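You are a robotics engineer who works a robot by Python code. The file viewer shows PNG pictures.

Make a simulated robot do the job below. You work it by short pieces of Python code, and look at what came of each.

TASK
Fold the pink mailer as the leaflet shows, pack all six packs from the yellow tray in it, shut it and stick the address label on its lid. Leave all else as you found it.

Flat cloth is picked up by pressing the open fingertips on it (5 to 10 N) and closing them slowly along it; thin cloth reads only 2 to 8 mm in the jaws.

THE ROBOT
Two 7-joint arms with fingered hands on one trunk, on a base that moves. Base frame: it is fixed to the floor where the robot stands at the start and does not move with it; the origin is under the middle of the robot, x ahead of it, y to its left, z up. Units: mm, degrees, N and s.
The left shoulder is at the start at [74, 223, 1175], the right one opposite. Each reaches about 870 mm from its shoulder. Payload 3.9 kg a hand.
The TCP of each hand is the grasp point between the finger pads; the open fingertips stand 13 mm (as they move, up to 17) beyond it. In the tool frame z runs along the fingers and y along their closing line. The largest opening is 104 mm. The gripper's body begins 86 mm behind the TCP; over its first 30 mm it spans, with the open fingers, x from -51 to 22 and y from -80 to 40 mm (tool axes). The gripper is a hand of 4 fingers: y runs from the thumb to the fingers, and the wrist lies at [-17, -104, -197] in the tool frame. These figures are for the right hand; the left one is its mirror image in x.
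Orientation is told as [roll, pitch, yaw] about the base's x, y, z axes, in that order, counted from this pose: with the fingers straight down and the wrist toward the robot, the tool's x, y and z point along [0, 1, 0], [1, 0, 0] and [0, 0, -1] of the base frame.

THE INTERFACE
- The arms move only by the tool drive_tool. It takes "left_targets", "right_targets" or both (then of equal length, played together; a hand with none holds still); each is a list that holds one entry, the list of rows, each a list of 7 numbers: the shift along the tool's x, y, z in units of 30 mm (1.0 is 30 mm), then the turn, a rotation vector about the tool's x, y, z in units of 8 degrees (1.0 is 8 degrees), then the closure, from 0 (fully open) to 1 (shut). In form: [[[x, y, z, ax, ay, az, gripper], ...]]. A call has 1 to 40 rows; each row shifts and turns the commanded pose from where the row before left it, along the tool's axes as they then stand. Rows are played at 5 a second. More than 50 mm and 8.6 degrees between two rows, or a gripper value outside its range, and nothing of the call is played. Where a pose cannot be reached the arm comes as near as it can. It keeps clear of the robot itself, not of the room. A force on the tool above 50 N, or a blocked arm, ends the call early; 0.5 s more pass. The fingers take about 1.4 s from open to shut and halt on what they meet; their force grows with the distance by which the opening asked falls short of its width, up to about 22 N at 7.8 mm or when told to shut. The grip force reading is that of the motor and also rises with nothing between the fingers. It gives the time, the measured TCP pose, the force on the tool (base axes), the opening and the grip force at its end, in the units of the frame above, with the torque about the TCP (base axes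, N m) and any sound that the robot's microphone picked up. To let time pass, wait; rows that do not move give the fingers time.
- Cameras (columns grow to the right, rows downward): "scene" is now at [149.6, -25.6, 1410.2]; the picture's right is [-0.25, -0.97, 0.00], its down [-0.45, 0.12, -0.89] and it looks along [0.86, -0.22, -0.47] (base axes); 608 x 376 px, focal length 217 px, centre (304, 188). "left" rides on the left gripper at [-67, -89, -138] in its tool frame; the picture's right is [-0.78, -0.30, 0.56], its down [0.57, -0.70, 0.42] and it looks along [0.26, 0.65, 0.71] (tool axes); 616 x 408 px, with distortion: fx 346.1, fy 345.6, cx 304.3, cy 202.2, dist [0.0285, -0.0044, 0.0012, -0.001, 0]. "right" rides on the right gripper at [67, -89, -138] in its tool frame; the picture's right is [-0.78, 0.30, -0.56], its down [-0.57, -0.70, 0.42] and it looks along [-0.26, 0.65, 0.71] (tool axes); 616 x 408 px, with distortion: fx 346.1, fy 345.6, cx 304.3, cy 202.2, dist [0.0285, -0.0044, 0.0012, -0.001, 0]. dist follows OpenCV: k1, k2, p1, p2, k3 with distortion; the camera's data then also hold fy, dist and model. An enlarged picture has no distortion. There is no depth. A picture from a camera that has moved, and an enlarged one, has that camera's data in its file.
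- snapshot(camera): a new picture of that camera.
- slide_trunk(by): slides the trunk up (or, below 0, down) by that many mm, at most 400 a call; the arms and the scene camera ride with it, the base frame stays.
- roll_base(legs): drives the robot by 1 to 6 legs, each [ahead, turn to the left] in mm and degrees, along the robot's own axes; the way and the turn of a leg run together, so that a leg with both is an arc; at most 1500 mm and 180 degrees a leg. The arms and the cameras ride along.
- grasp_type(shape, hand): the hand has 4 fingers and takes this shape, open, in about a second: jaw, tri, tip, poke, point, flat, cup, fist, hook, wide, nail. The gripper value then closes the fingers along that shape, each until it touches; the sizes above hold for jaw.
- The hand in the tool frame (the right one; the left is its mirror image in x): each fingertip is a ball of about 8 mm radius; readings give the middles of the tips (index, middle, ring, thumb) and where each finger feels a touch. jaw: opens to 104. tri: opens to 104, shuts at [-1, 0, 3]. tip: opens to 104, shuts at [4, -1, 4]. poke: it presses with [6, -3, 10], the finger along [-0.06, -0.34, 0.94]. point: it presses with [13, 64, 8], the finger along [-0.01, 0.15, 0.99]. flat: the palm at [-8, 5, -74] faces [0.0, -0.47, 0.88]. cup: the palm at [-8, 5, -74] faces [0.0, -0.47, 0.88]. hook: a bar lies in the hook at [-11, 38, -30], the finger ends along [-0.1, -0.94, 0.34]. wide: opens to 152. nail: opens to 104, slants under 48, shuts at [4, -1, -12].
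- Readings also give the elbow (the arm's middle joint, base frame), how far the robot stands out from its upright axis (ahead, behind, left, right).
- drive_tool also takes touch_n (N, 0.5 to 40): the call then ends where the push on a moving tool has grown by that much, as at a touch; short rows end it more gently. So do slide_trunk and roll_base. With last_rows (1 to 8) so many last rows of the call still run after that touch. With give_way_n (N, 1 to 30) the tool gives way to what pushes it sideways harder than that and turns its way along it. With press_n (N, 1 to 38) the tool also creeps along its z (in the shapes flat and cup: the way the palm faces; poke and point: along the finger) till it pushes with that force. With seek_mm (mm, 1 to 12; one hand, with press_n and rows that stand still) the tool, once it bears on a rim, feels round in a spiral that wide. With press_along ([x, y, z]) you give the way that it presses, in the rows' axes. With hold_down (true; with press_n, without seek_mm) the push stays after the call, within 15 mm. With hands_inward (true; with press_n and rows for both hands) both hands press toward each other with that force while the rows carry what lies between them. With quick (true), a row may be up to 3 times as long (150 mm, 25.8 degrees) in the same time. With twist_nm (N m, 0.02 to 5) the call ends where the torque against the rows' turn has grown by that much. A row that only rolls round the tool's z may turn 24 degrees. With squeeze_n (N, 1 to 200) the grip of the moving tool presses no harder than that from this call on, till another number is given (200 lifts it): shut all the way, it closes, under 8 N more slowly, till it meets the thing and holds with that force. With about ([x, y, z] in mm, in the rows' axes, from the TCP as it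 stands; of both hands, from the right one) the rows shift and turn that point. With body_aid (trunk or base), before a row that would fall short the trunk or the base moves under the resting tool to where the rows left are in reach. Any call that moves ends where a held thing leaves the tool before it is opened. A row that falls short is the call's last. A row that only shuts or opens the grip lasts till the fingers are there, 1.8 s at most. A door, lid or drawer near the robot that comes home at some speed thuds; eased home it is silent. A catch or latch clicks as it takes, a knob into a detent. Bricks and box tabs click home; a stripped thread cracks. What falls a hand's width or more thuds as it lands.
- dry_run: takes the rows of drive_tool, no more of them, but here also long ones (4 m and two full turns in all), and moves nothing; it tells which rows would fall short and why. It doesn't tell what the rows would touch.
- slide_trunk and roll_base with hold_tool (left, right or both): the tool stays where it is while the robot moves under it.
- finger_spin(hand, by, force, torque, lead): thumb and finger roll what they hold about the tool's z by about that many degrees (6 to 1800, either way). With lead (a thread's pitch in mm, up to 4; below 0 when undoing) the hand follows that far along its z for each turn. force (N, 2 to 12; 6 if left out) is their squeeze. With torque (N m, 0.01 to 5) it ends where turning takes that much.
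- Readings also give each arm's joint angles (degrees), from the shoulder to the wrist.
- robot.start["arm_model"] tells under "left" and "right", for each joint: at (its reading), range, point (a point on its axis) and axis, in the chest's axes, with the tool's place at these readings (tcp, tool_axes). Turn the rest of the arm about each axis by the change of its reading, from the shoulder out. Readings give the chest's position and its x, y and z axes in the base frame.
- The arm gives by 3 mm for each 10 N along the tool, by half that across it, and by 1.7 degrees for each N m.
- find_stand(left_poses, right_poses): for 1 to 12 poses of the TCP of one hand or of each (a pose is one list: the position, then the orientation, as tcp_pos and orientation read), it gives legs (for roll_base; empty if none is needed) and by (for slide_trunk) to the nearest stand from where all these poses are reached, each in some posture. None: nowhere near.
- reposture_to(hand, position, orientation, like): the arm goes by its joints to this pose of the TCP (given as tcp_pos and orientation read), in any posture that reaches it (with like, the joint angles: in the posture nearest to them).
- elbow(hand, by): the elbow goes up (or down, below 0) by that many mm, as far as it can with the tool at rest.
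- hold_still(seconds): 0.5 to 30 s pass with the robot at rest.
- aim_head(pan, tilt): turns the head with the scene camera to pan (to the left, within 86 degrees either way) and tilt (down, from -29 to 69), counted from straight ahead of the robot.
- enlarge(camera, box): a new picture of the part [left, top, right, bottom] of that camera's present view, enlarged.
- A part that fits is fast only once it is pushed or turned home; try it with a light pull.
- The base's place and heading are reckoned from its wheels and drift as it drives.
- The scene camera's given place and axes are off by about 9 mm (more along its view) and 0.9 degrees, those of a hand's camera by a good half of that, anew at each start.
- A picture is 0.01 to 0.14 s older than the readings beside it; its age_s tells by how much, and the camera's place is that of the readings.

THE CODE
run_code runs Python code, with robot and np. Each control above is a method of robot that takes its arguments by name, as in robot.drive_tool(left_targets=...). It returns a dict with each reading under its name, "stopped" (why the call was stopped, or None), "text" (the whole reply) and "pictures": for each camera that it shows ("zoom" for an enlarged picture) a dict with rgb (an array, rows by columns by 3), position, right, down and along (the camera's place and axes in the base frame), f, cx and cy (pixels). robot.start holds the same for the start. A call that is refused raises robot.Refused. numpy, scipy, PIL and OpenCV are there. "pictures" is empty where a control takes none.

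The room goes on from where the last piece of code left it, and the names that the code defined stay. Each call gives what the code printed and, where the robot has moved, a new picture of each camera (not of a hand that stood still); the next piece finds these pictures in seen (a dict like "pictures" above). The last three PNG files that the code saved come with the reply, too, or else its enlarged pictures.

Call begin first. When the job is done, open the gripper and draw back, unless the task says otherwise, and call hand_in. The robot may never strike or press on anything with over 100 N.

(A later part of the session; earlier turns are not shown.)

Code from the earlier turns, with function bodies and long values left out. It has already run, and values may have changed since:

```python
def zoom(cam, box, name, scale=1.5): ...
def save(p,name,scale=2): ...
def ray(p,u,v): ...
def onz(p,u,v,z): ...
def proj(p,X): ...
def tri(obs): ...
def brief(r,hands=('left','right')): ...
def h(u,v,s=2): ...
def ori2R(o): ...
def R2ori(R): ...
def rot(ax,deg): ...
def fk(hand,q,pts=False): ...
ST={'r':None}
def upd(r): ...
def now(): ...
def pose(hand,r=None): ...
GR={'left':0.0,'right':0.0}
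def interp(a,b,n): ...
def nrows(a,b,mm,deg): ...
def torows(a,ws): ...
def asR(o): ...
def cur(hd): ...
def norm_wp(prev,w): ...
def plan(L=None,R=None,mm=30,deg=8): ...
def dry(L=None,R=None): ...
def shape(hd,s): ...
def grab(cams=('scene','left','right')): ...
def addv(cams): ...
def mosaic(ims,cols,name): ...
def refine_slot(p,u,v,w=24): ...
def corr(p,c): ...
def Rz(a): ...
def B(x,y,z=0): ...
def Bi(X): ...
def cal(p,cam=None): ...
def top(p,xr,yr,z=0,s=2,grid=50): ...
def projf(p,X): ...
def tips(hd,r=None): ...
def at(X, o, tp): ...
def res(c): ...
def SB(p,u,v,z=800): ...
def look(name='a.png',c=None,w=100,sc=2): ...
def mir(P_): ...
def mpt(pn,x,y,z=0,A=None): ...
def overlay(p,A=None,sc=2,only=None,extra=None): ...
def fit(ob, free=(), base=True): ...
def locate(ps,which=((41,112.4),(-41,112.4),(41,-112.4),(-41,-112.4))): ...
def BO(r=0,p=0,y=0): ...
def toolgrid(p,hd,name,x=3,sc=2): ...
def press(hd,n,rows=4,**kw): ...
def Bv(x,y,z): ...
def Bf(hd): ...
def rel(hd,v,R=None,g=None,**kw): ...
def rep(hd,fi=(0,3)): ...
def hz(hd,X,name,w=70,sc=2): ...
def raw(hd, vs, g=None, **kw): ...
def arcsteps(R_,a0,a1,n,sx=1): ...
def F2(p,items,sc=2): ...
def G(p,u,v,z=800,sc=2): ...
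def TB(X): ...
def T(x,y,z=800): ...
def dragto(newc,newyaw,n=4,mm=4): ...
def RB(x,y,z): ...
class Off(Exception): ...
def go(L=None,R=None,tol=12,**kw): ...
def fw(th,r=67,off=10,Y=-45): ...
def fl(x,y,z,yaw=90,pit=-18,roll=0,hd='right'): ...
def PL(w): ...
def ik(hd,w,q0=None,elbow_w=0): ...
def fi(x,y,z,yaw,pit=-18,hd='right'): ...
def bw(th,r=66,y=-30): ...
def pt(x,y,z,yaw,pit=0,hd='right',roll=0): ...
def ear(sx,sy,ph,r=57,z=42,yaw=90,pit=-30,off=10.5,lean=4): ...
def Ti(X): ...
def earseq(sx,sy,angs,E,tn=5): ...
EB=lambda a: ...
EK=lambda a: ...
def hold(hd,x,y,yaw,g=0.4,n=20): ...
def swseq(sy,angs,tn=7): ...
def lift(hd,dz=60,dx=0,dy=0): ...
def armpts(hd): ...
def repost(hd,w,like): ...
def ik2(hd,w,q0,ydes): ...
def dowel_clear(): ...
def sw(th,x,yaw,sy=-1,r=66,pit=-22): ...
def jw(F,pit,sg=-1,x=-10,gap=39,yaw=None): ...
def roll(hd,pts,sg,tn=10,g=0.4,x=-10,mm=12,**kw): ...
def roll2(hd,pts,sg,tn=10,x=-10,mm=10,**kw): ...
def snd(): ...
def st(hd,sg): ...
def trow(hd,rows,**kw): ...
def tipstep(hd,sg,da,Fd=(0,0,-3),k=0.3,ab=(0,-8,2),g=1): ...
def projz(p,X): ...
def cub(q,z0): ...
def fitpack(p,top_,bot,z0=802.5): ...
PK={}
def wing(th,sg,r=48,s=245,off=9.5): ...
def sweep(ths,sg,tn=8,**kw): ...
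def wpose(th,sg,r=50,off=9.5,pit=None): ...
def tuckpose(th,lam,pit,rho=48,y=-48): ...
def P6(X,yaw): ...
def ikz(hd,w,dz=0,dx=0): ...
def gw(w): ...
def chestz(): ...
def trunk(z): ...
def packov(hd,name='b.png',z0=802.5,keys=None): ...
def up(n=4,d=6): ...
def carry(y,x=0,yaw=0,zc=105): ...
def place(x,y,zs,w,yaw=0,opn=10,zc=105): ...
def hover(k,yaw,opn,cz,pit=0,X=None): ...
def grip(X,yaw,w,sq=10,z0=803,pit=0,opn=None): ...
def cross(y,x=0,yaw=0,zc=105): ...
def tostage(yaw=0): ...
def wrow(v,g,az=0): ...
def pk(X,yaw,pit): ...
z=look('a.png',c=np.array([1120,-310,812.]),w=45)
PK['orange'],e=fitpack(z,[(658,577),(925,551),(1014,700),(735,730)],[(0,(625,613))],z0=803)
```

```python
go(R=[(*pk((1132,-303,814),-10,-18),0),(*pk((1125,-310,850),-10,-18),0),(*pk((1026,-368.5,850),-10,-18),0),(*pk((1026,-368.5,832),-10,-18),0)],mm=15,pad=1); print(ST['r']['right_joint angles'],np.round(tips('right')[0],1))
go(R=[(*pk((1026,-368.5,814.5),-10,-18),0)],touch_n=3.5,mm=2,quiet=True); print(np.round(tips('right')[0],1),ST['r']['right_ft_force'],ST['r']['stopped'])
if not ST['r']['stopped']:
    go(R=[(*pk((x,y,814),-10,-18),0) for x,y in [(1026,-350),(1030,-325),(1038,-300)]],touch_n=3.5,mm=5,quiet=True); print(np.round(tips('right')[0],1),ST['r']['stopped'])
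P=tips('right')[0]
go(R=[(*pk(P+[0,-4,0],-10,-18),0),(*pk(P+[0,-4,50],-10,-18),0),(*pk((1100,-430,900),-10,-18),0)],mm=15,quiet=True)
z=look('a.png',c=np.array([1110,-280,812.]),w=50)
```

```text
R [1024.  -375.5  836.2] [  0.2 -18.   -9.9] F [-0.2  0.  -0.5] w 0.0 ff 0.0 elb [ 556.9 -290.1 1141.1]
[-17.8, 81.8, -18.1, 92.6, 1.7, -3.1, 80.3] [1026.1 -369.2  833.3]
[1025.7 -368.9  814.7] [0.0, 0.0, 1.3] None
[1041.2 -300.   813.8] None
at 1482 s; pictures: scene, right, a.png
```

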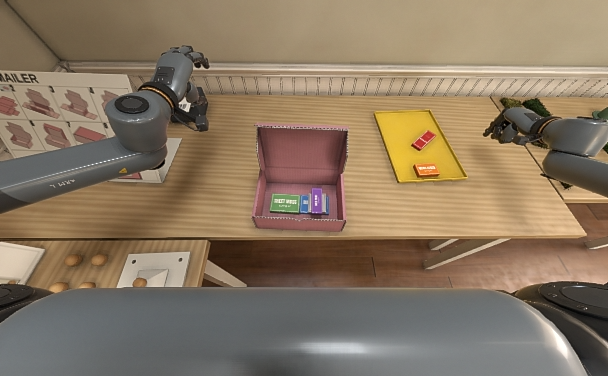

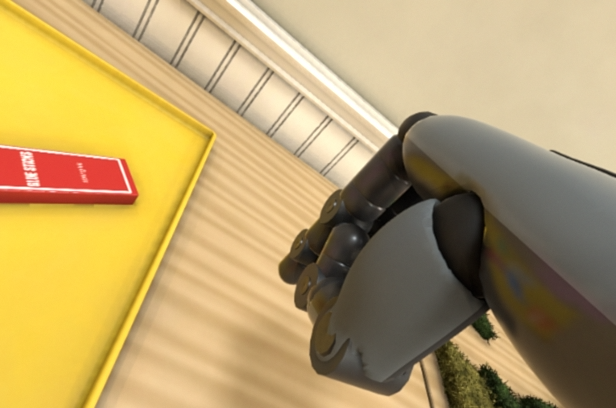

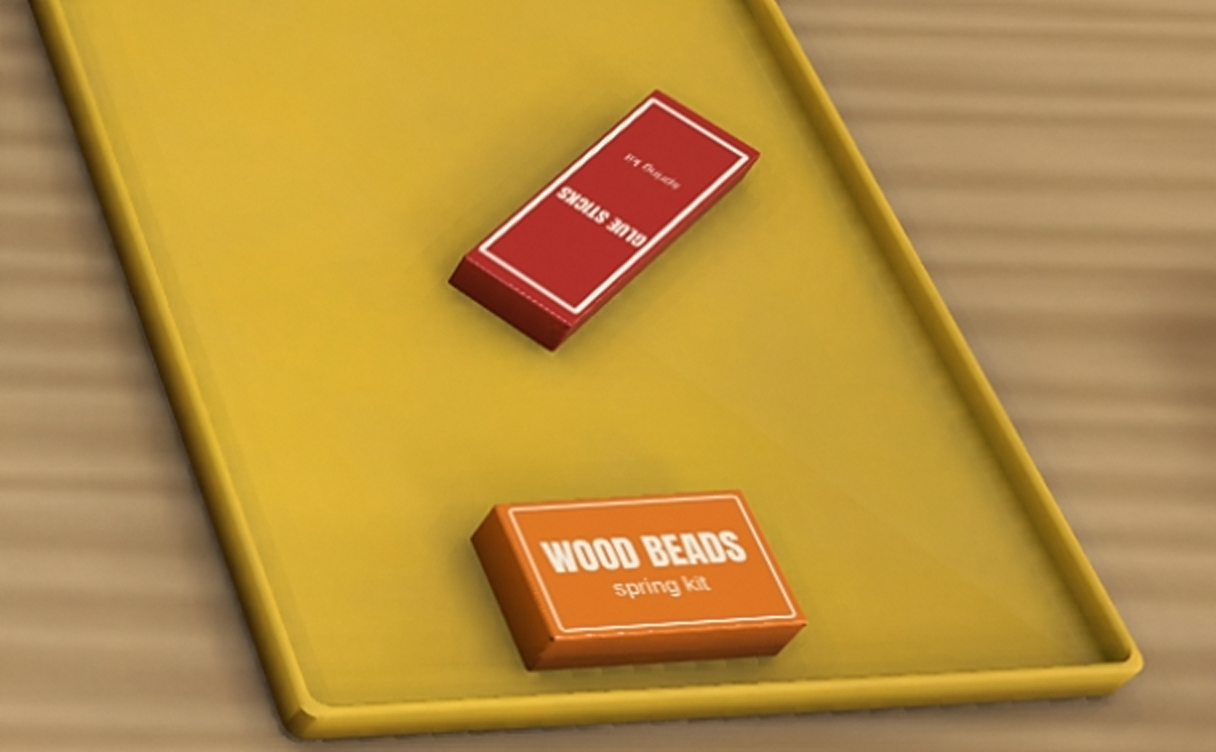

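```python
PK['red'],e=fitpack(z,[(657,90),(760,153),(572,326),(465,257)],[(3,(448,283)),(2,(552,351))],z0=803); print(np.round(PK['red'],1),e)
PK['orange'],e=fitpack(z,[(496,504),(741,490),(807,622),(551,640)],[(0,(471,539)),(3,(528,671)),(2,(775,653))],z0=803); print(np.round(PK['orange'],1),e); print(np.round(cub(PK['orange'],803)[0],1))
for uv in [(500,695),(700,683),(1120,662),(320,706)]: print(uv,np.round(G(z,*uv,812),1))
for dz in (0,60):
    print(ikz('right',(np.r_[PK['red'][:2],816],ori2R([0,0,PK['red'][2]+90])),dz))
```

```text
[1174.1 -305.9  -54.5  103.3   35.3   11.2] 1.2014056117757264
[1044.2 -259.1   -1.6   44.1   69.4   15. ] 2.3508251571167875
[[1067.2 -225.   818. ]
 [1065.3 -294.4  818. ]
 [1021.2 -293.2  818. ]
 [1023.1 -223.8  818. ]]
(500, 695) [1011.1 -207.   812. ]
(700, 683) [1009.2 -261.4  812. ]
(1120, 662) [1004.  -376.4  812. ]
(320, 706) [1012.7 -158.5  812. ]
(array([  59.8,   55.3, -105.1,   25.1,   -5.5,   54.8,   87. ]), np.float64(0.01716426240689445), array([ 295.8, -407.2,  -68.3]), array([ 598.1, -536.6, -179.5]))
(array([  59.7,   44.2, -147. ,   17.6,   42.7,   54.6,   75.5]), np.float64(7.387408360152579), array([ 303.7, -377.7, -103.9]), array([ 590.2, -530.8, -237.4]))
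at 1482 s; pictures: none, as the robot has not moved
```

```python
go(R=[(*pk((1019,-305,870),-10,-18),0),(*pk((1018.5,-304,834),-10,-18),0)],mm=20,pad=1,quiet=True); print(ST['r']['right_joint angles'],np.round(tips('right')[0],1))
go(R=[(*pk((1018.5,-304,815),-10,-18),0)],touch_n=3.5,mm=2,quiet=True); print(np.round(tips('right')[0],1),ST['r']['right_ft_force'],ST['r']['stopped'])
if not ST['r']['stopped']:
    go(R=[(*pk((x,y,814.5),-10,-18),0) for x,y in [(1022,-298),(1037,-279)]],touch_n=3.5,mm=4,quiet=True); print(np.round(tips('right')[0],1),ST['r']['stopped'])
P=tips('right')[0]
go(R=[(*pk(P+[-2,-4,0],-10,-18),0),(*pk(P+[-2,-4,50],-10,-18),0),(*pk((1100,-420,900),-10,-18),0)],mm=15,quiet=True)
shape('right','tri'); GR['right']=0
z=look('a.png',c=np.array([1110,-280,812.]),w=50)
```

```text
[-23.3, 78.2, -13.7, 104.4, -1.5, -13.5, 79.3] [1019.7 -303.8  832.4]
  off right [ 0.4 -2.   2.3] 0.4
[1019.8 -306.2  817.5] [0.6, 0.0, 0.0] None
[1036.5 -280.3  813.9] None
at 1494 s; pictures: scene, right, a.png
```

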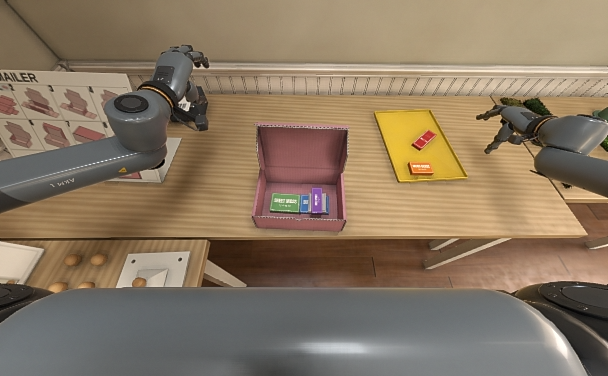

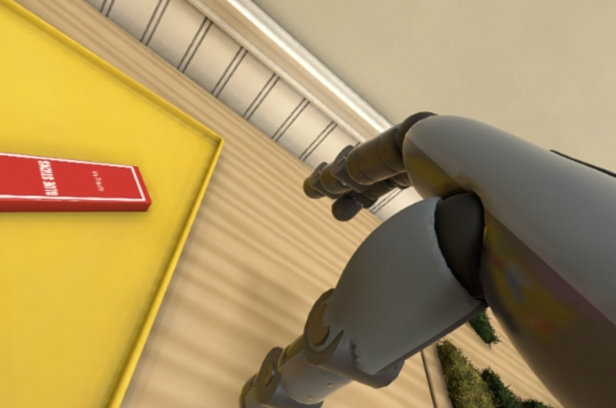

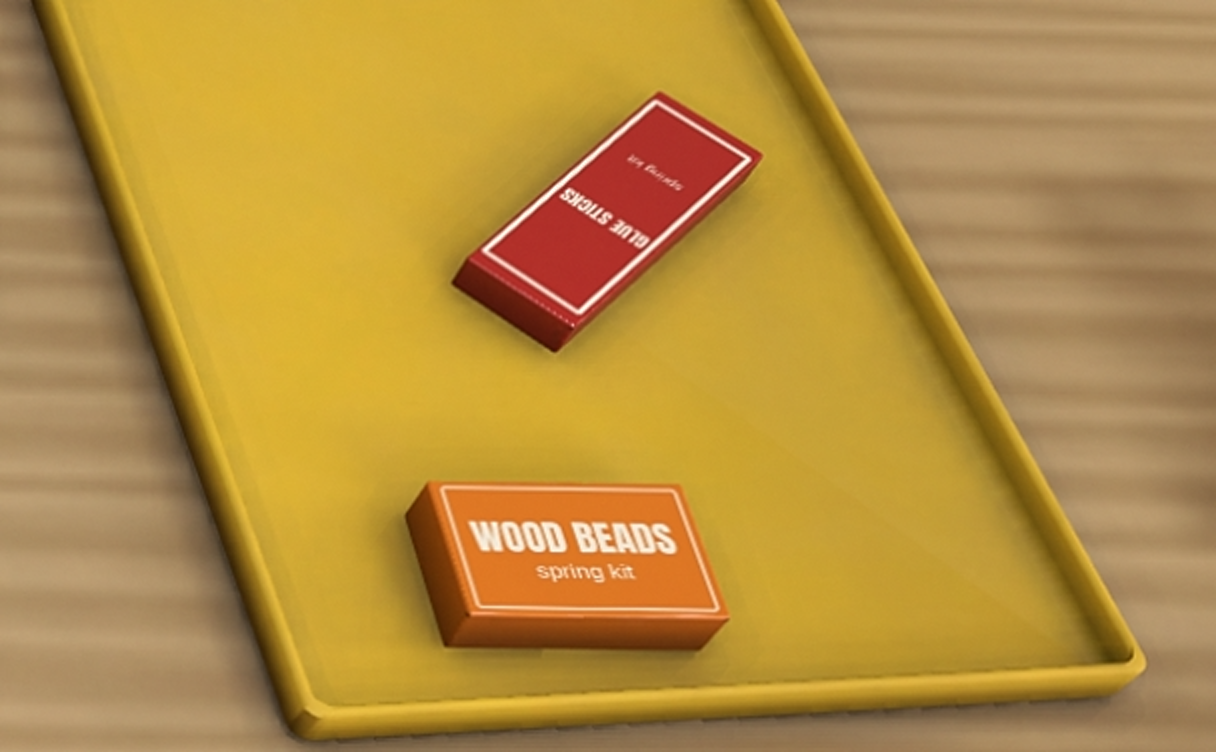

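```python
PK['orange'],e=fitpack(z,[(428,481),(681,485),(729,619),(468,614)],[(0,(405,516)),(3,(445,646)),(2,(699,650))],z0=803); print(np.round(PK['orange'],1),e)
yw=PK['red'][2]+90; X=np.r_[PK['red'][:2],0]
go(R=[(np.array([1120,-330,950.]),ori2R([0,0,10]),gw(53))],quiet=True)
trunk(1125)
go(R=[(X+[0,0,870],ori2R([0,0,yw]),gw(53))],quiet=True); print(ST['r']['right_joint angles'])
pr=packov('right',keys=['red','orange'],z0=803)
```

```text
[1051.1 -240.4   -7.    44.3   69.2   15.1] 1.0126602592414429
chest 1124.8 R [1118.4, -329.2, 883.1] L [1193.5, 383.4, 994.8] [252, 186, 264, 189]
  off right [ 2.7  0.8 -2.6] 0.6
[76.2, 69.4, -112.4, 42.6, -11.0, 56.0, 96.5]
at 1500 s; pictures: scene, right, left, b.png
```

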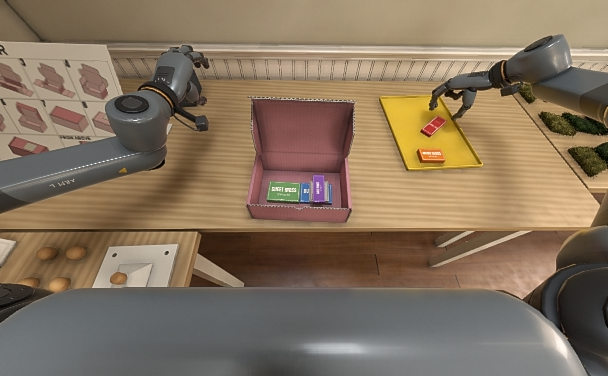

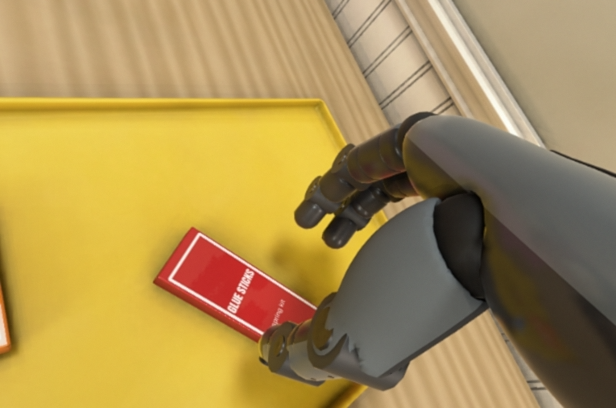

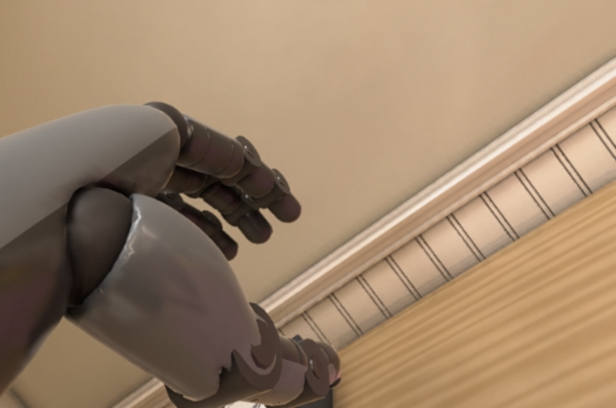

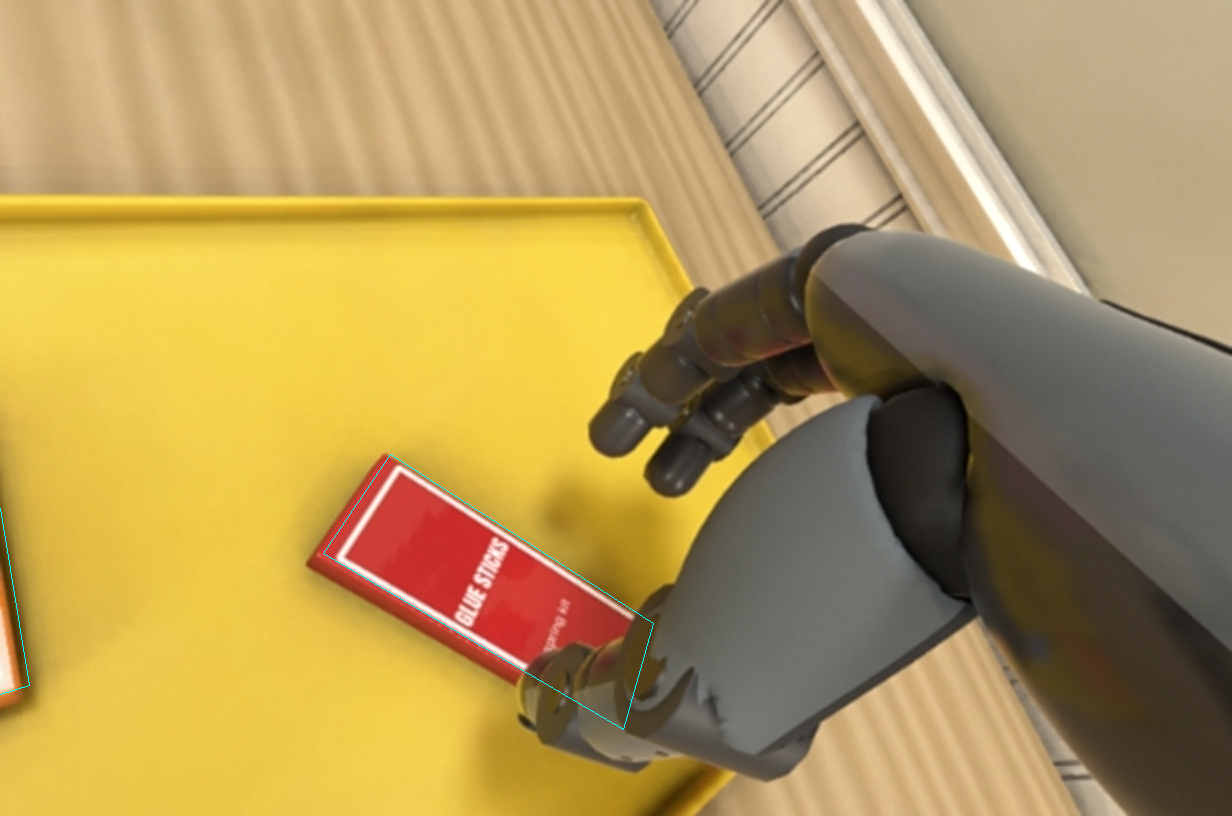

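```python
grip(PK['red'],yw,35.5,pit=-0.5,opn=52)
up()
pr=grab(('right',))['right']; save(pr,'b.png')
go(R=[(np.array([1120,-300,885.]),ori2R([0,0,10]),1)],mm=15,deg=5,quiet=True); print(ST['r']['right_joint angles'])
go(R=[(np.array([1080,-260,885.]),ori2R([0,0,-8]),1)],mm=15,deg=5,quiet=True); print(ST['r']['right_joint angles'],ST['r']['right_width'])
```

```text
off right [-0.2  0.5  3. ] 0.5
down [1172.9 -307.1  817.1] [-0.2  0.2  0.4] [None, None, None, [3.9, -41.0, 12.7]] True
shut 34.1 10.1 [ 0.4  0.4 -0.1] [[9.1, 19.3, 2.6], [-11.2, 20.8, 3.2], None, [0.8, -15.7, 2.4]] [69.5, 66.9, -109.8, 41.3, -7.8, 52.1, 91.7]
up 32.8 10.0 [0.07, -0.32, -0.1] [[8.9, 19.2, 4.3], [-11.5, 19.2, 2.7], None, [-0.7, -16.0, 2.9]] None []
[89.9, 91.4, -120.7, 77.6, -32.9, 30.2, 133.0]
[11.7, 41.8, 22.1, 95.5, -136.2, 83.0, 172.1] 32.6
at 1512 s; pictures: scene, right, b.png
```

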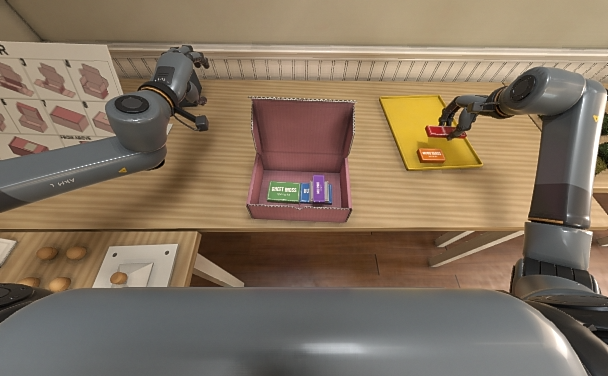

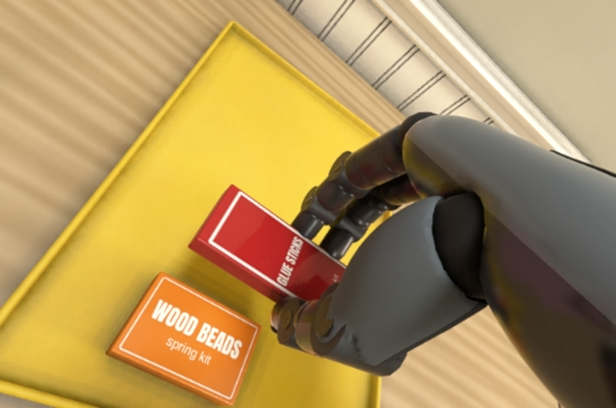

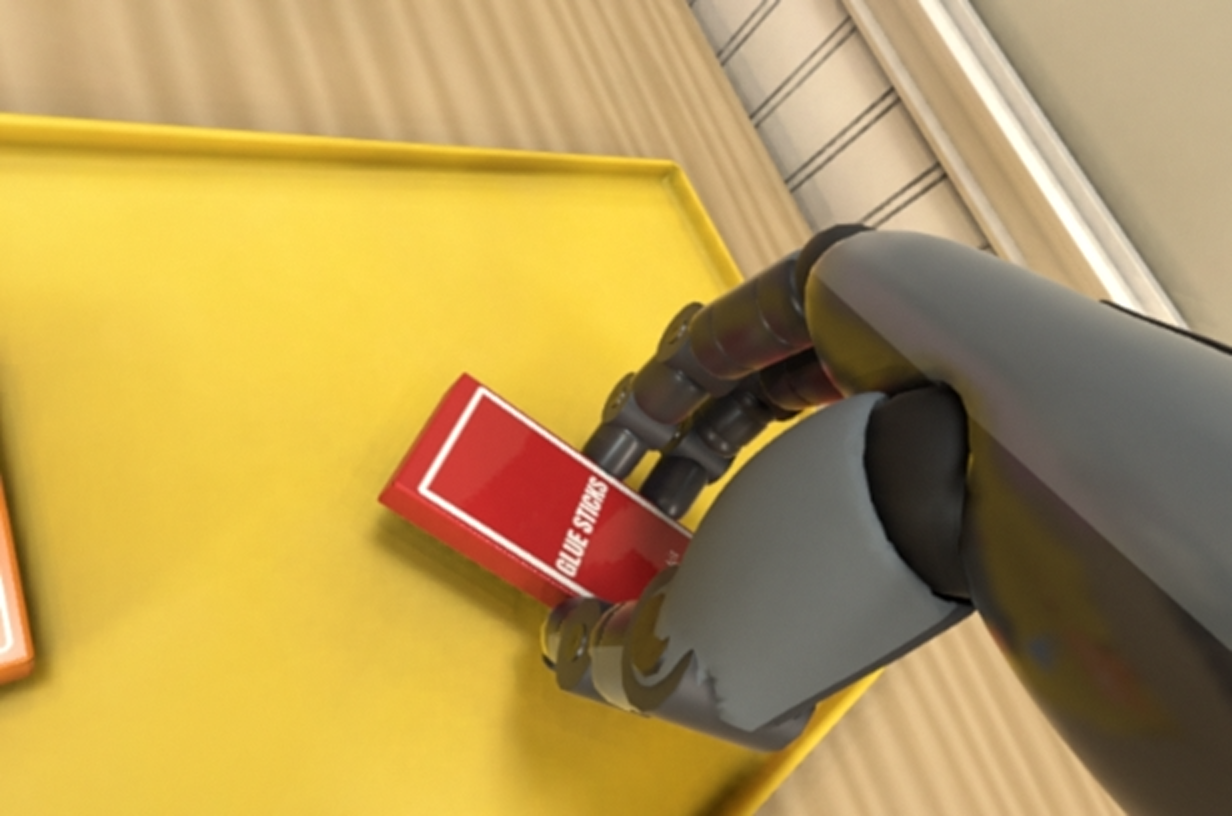

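```python
print(ST['r']['right_elbow'],ST['r']['right_ft_force'])
R=ori2R([0,0,0])
go(R=[(np.array([1138,-250,870.]),R,1),(np.array([1138,-250,835.]),R,1)],mm=12,deg=4,quiet=True); print(ST['r']['right_joint angles'],ST['r']['right_elbow'])
go(R=[(np.array([1138,-250,812.]),R,1)],touch_n=2.0,mm=3,quiet=True); print(np.round(pose('right')[0],1),ST['r']['stopped'])
g=gw(50); trow('right',[[0,0,0,0,0,0,gw(37)]]+[[0,0,0,0,0,0,g]]*3); GR['right']=g; print(snd())
go(R=[(np.array([1138,-250,850.]),R,g)],mm=8,quiet=True)
go(R=[(np.array([1138,-280,900.]),ori2R([0,0,10]),g)],quiet=True)
trunk(1290)
w=(np.array([1120,-280,1000.]),ori2R([0,0,-10]))
q=ik('right',w,q0=np.array([45,70,-70,100,30,-40,60.])); print(q)
repost('right',w,[float(v) for v in q[0]])
z=look('a.png',c=np.array([1110,-280,812.]),w=45)
```

```text
[671.5, -211.2, 928.2] [0.7, 0.3, -0.6]
[20.3, 38.6, 14.9, 79.5, -136.2, 74.6, 161.2] [716.2, -199.4, 931.2]
[1138.7 -248.5  817.8] stopped in row 8 (right hand): the force on the tool changed by as much as was asked; the commanded pose now lies on the row's line, as far along as the tool got
[]
chest 1288.0 R [1138.5, -280.1, 1064.4] L [1193.3, 382.9, 1158.3] [385, 344, 389, 343]
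(array([ 46. ,  90.4, -67. , 102.8,  61.8, -35.6,  46. ]), np.float64(0.003069801155335013), array([ 171.5, -498.2,   20.7]), array([ 501.3, -445. ,  -91.1]))
R [1120.  -280.5  999.9] [ -0.1   0.  -10.1] F [-0.6 -0.2 -0.1] w 51.6 ff 0.1 elb [ 678.6 -295.4 1304.7]
[43.1, 89.2, -63.7, 102.1, 61.1, -36.4, 45.4]
at 1528 s; pictures: scene, right, left, a.png
```

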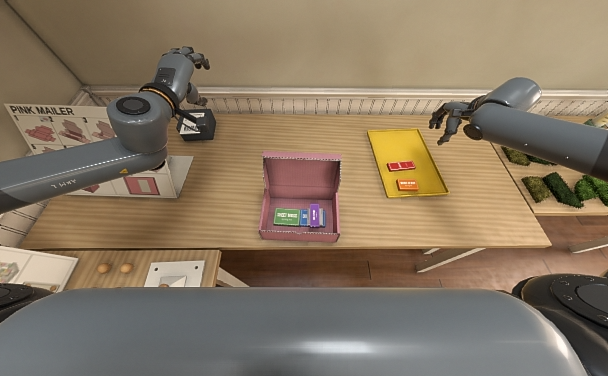

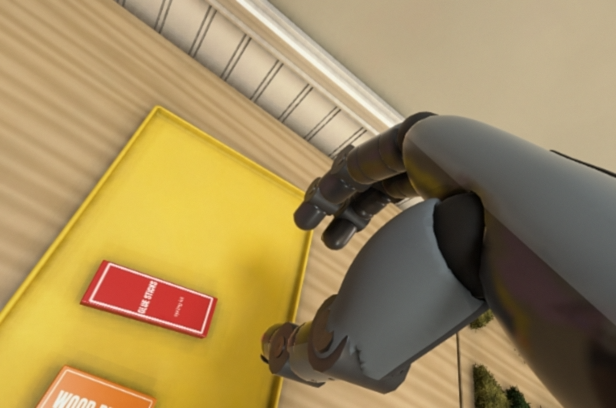

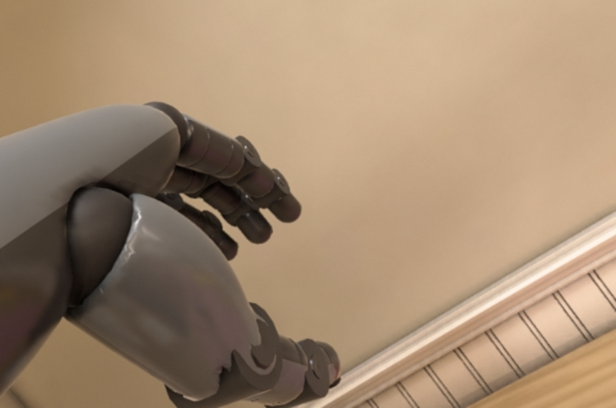

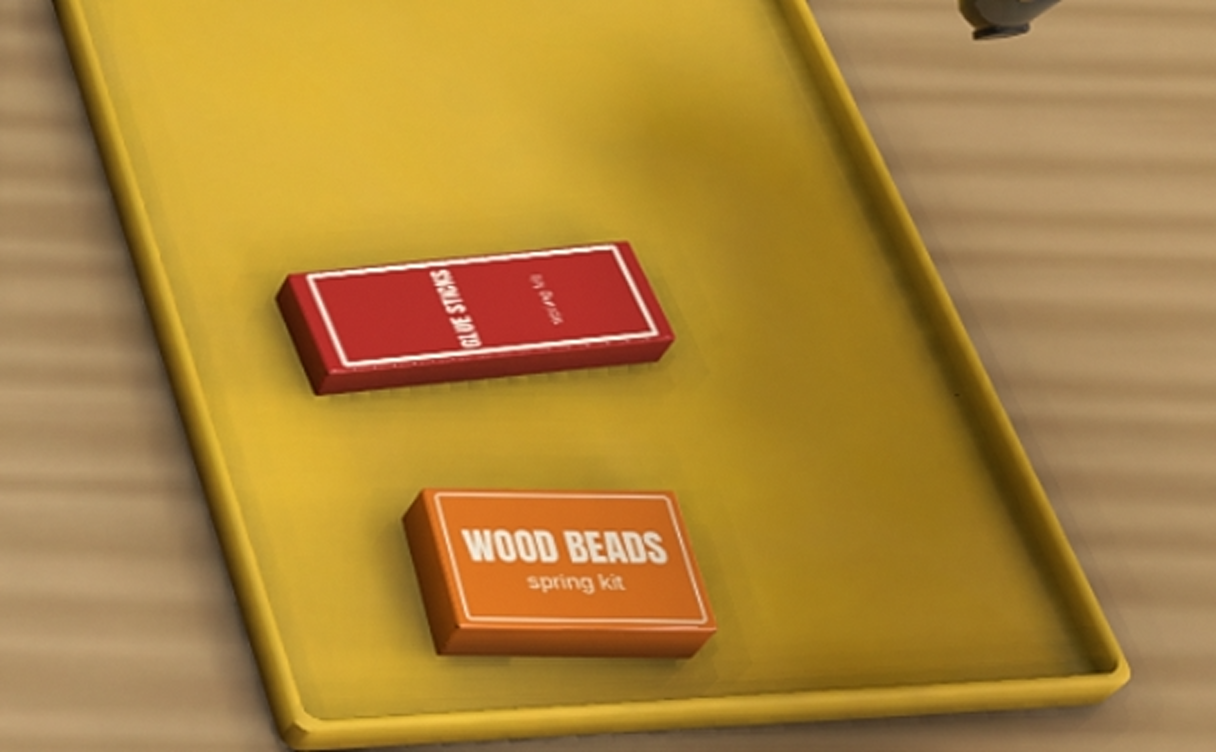

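```python
PK['red'],e=fitpack(z,[(289,275),(627,240),(676,338),(330,374)],[(0,(276,297)),(3,(315,394)),(2,(659,360))],z0=803); print(np.round(PK['red'],1),e)
X=np.r_[PK['red'][:2],0]; yw=PK['red'][2]
go(R=[(X+[0,0,880],ori2R([0,0,yw]),gw(53))],quiet=True); print(ST['r']['right_joint angles'])
grip(PK['red'],yw,35.5,pit=-0.5,opn=52)
up()
tostage()
assert ST['r']['right_joint angles'][5]<0
cross(37,0)
p=look('a.png',c=B(20,0,60),w=80)
pr=cal(grab(('right',))['right']); save(pr,'b.png')
```

```text
[1139.3 -249.1    1.1   35.5  103.5   10.6] 1.3197130857894308
[39.6, 72.9, -68.3, 87.0, 58.0, -25.7, 33.3]
down [1140.4 -249.3  816.9] [ 0.7 -0.1  1. ] [None, None, None, [4.2, -39.7, 12.7]] True
shut 31.4 10.1 [-0.1  0.9  1.9] [[8.7, 19.2, 3.8], [-10.8, 18.7, 3.8], None, [0.9, -18.4, 4.2]] [37.6, 65.1, -71.1, 77.0, 53.3, -19.5, 34.7]
up 31.9 10.2 [0.23, 0.02, -0.04] [[8.5, 19.5, 4.5], [-11.0, 18.9, 4.0], None, [0.3, -17.0, 3.2]] None []
stage None 1384.2 [  41. -249.   88.] [6.5, 68.6, -61.3, 113.8, -5.5, -44.5, 87.3] 33.6
R [972.9 201.2 902.3] [-0.1  0.  -9.1] F [0.4 0.1 0.5] w 33.5 ff 10.2 elb [ 689.6  -95.8 1117.2]
  > right_touch: [[8.8, 19.0, 3.1], [-11.2, 18.9, 3.4], -, [-0.4, -17.3, 1.8]]
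at 1546 s; pictures: scene, right, left, a.png, b.png
```

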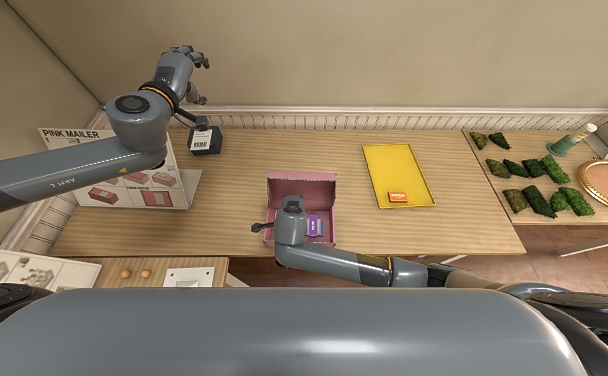

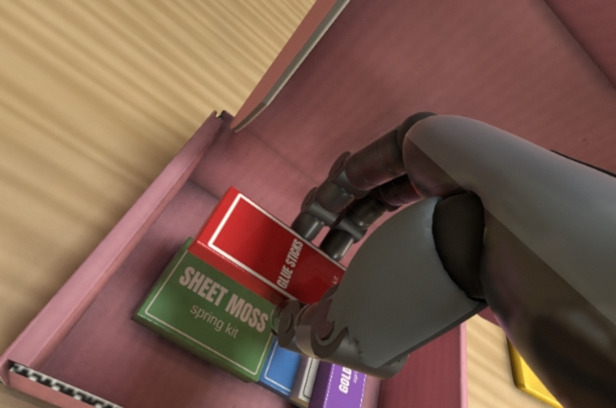

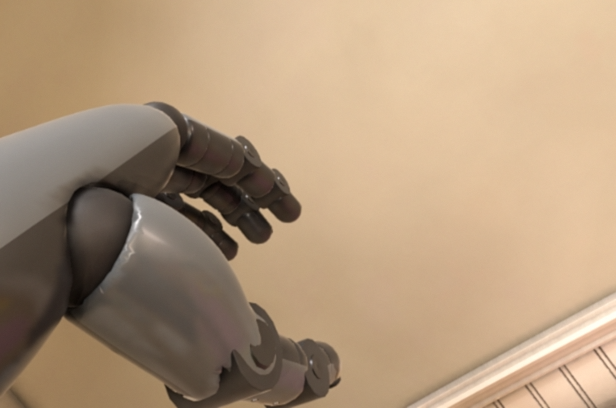

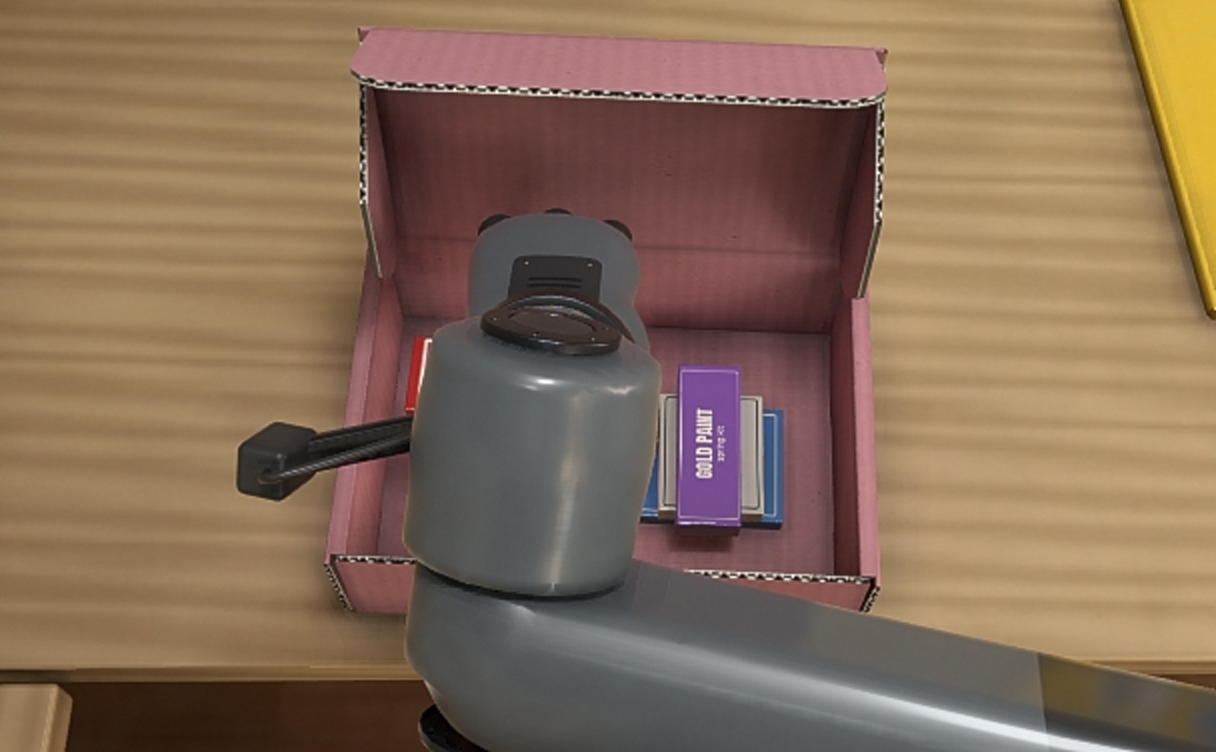

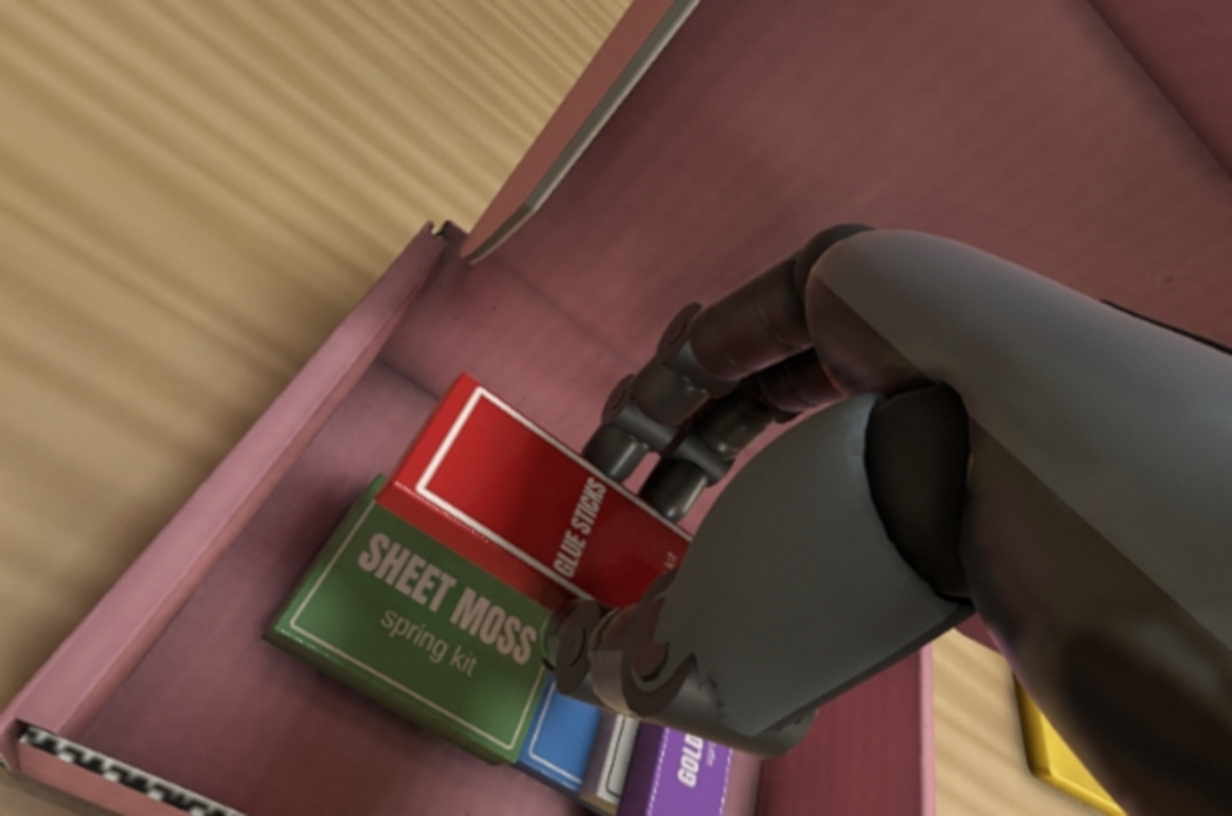

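```python
place(0,37,15,35)
p=look('a.png',B(0,0,30),70)
```

```text
down [ 0.3 38.8 30.5] [-0.7  0.5  1. ] [[9.2, 18.9, 3.2], [-11.0, 18.8, 3.2], None, [0.0, -17.7, 1.7]] stopped in row 8 (right hand): the force on the tool changed by as much as was asked; the commanded pose now lies on the row's line, as far along as the tool got
open 46.0 None []
at 1557 s; pictures: scene, right, a.png
```

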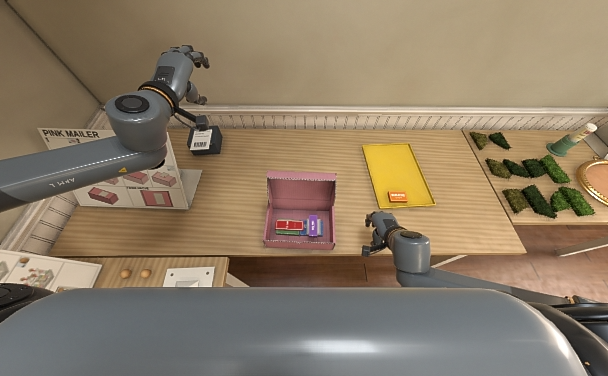

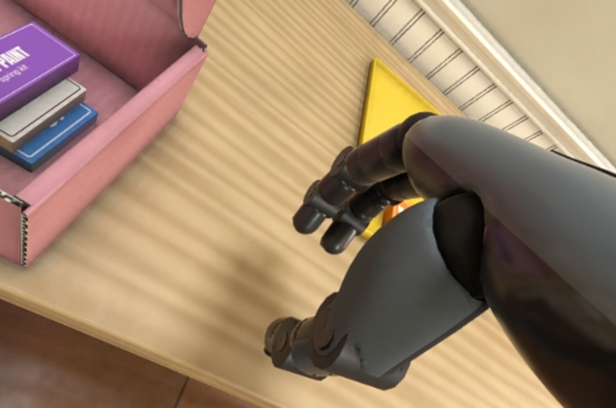

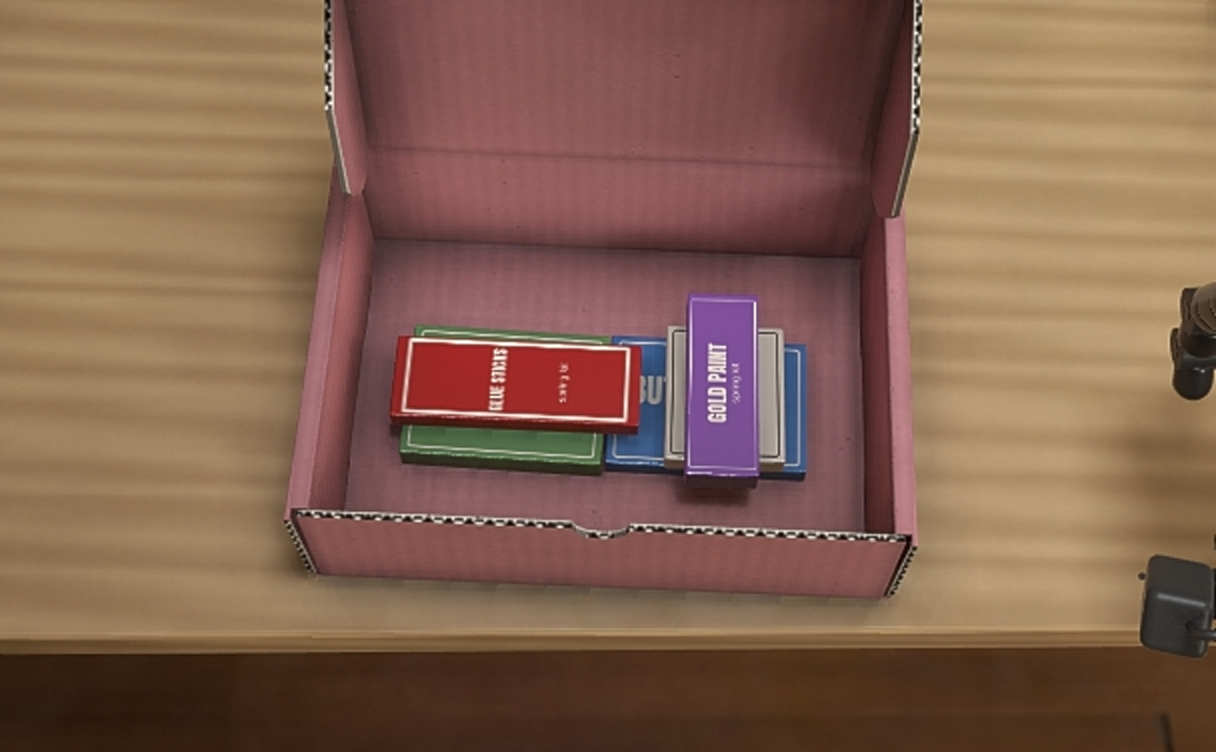

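```python
hover('orange',-7,58,1290)
pr=packov('right','b.png',keys=['orange'])
print(ST['r']['right_joint angles'],ST['r']['right_tcp_pos'])
```

```text
chest 1292.0 R [1051.6, -242.4, 870.5] L [1193.4, 383.2, 1160.7] [388, 347, 391, 345]
[25.1, 84.3, -65.9, 103.2, 27.6, -24.9, 68.5]
[25.1, 84.3, -65.9, 103.2, 27.6, -24.9, 68.5] [1051.6, -242.4, 870.5]
at 1561 s; pictures: scene, right, left, b.png
```

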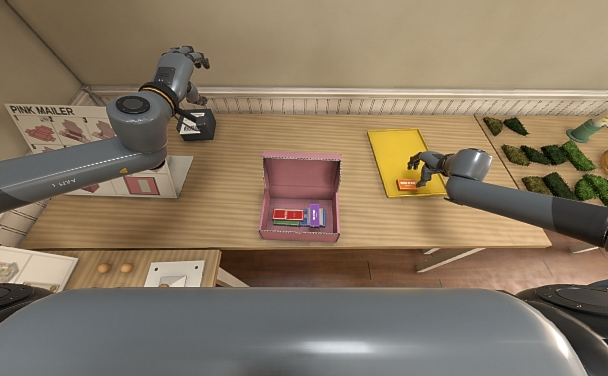

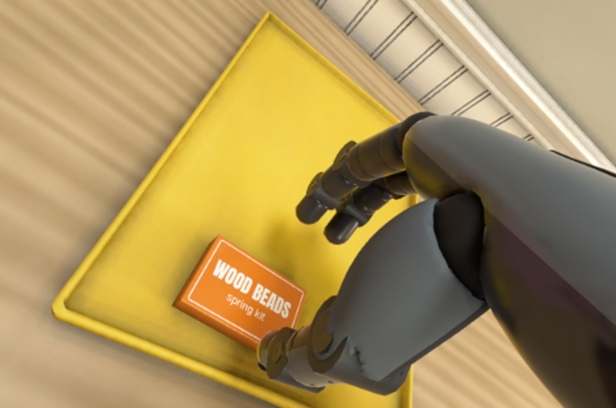

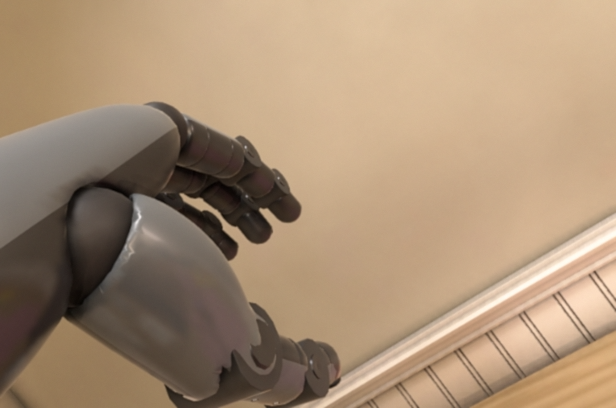

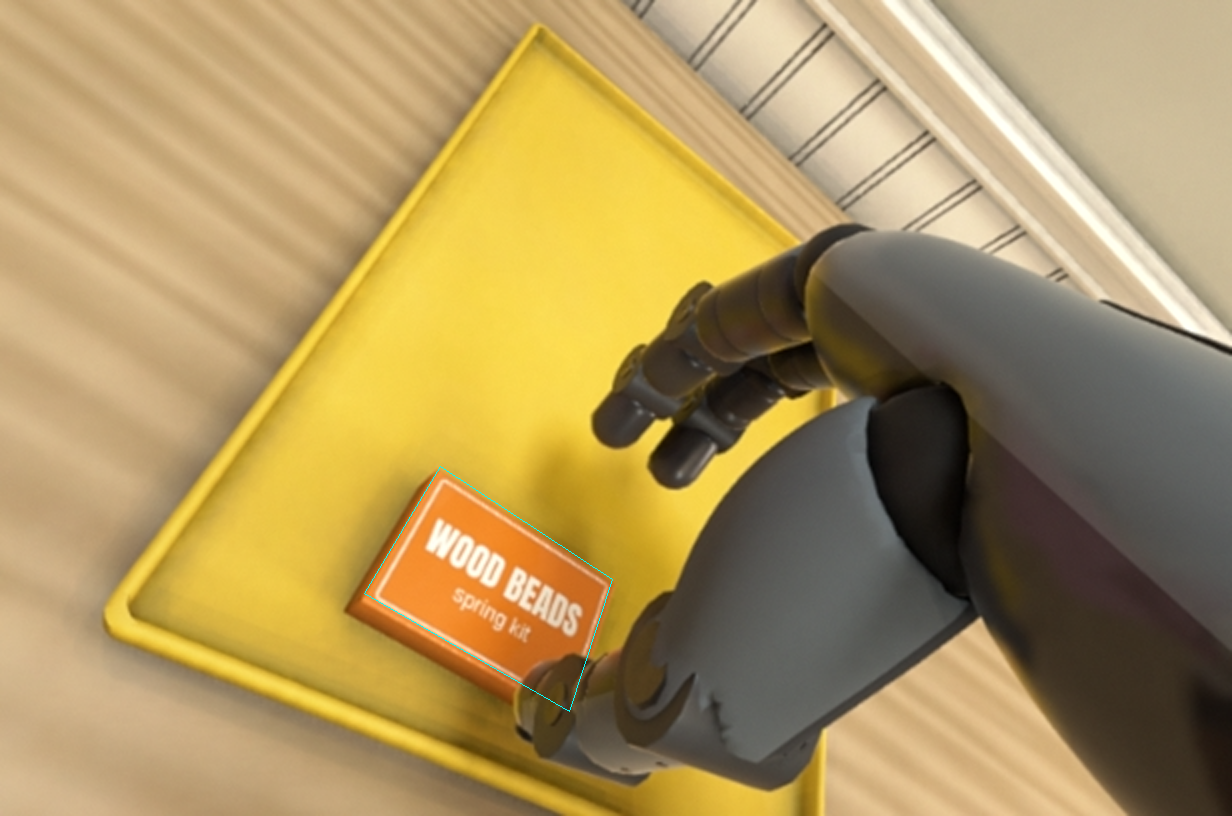

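```python
X=PK['orange'].copy(); X[0]+=1.5
grip(X,-7,44.5,opn=55)
up()
pr=packov('right','b.png',keys=['orange'])
```

```text
down [1054.2 -240.4  821.9] [ 0.1 -0.7  0.9] [None, None, None, [-1.1, -44.5, 7.6]] True
shut 40.2 10.4 [ 0.8 -0.3 -0.1] [[9.3, 23.5, 4.1], [-11.3, 23.6, 4.0], None, [0.3, -20.4, 2.8]] [21.7, 76.1, -64.7, 94.9, 21.8, -23.1, 69.3]
up 40.1 10.1 [-0.02, -0.05, -0.07] [[8.8, 24.3, 3.5], [-11.1, 23.6, 3.9], None, [0.2, -20.8, 3.3]] None []
at 1567 s; pictures: scene, right, b.png
```

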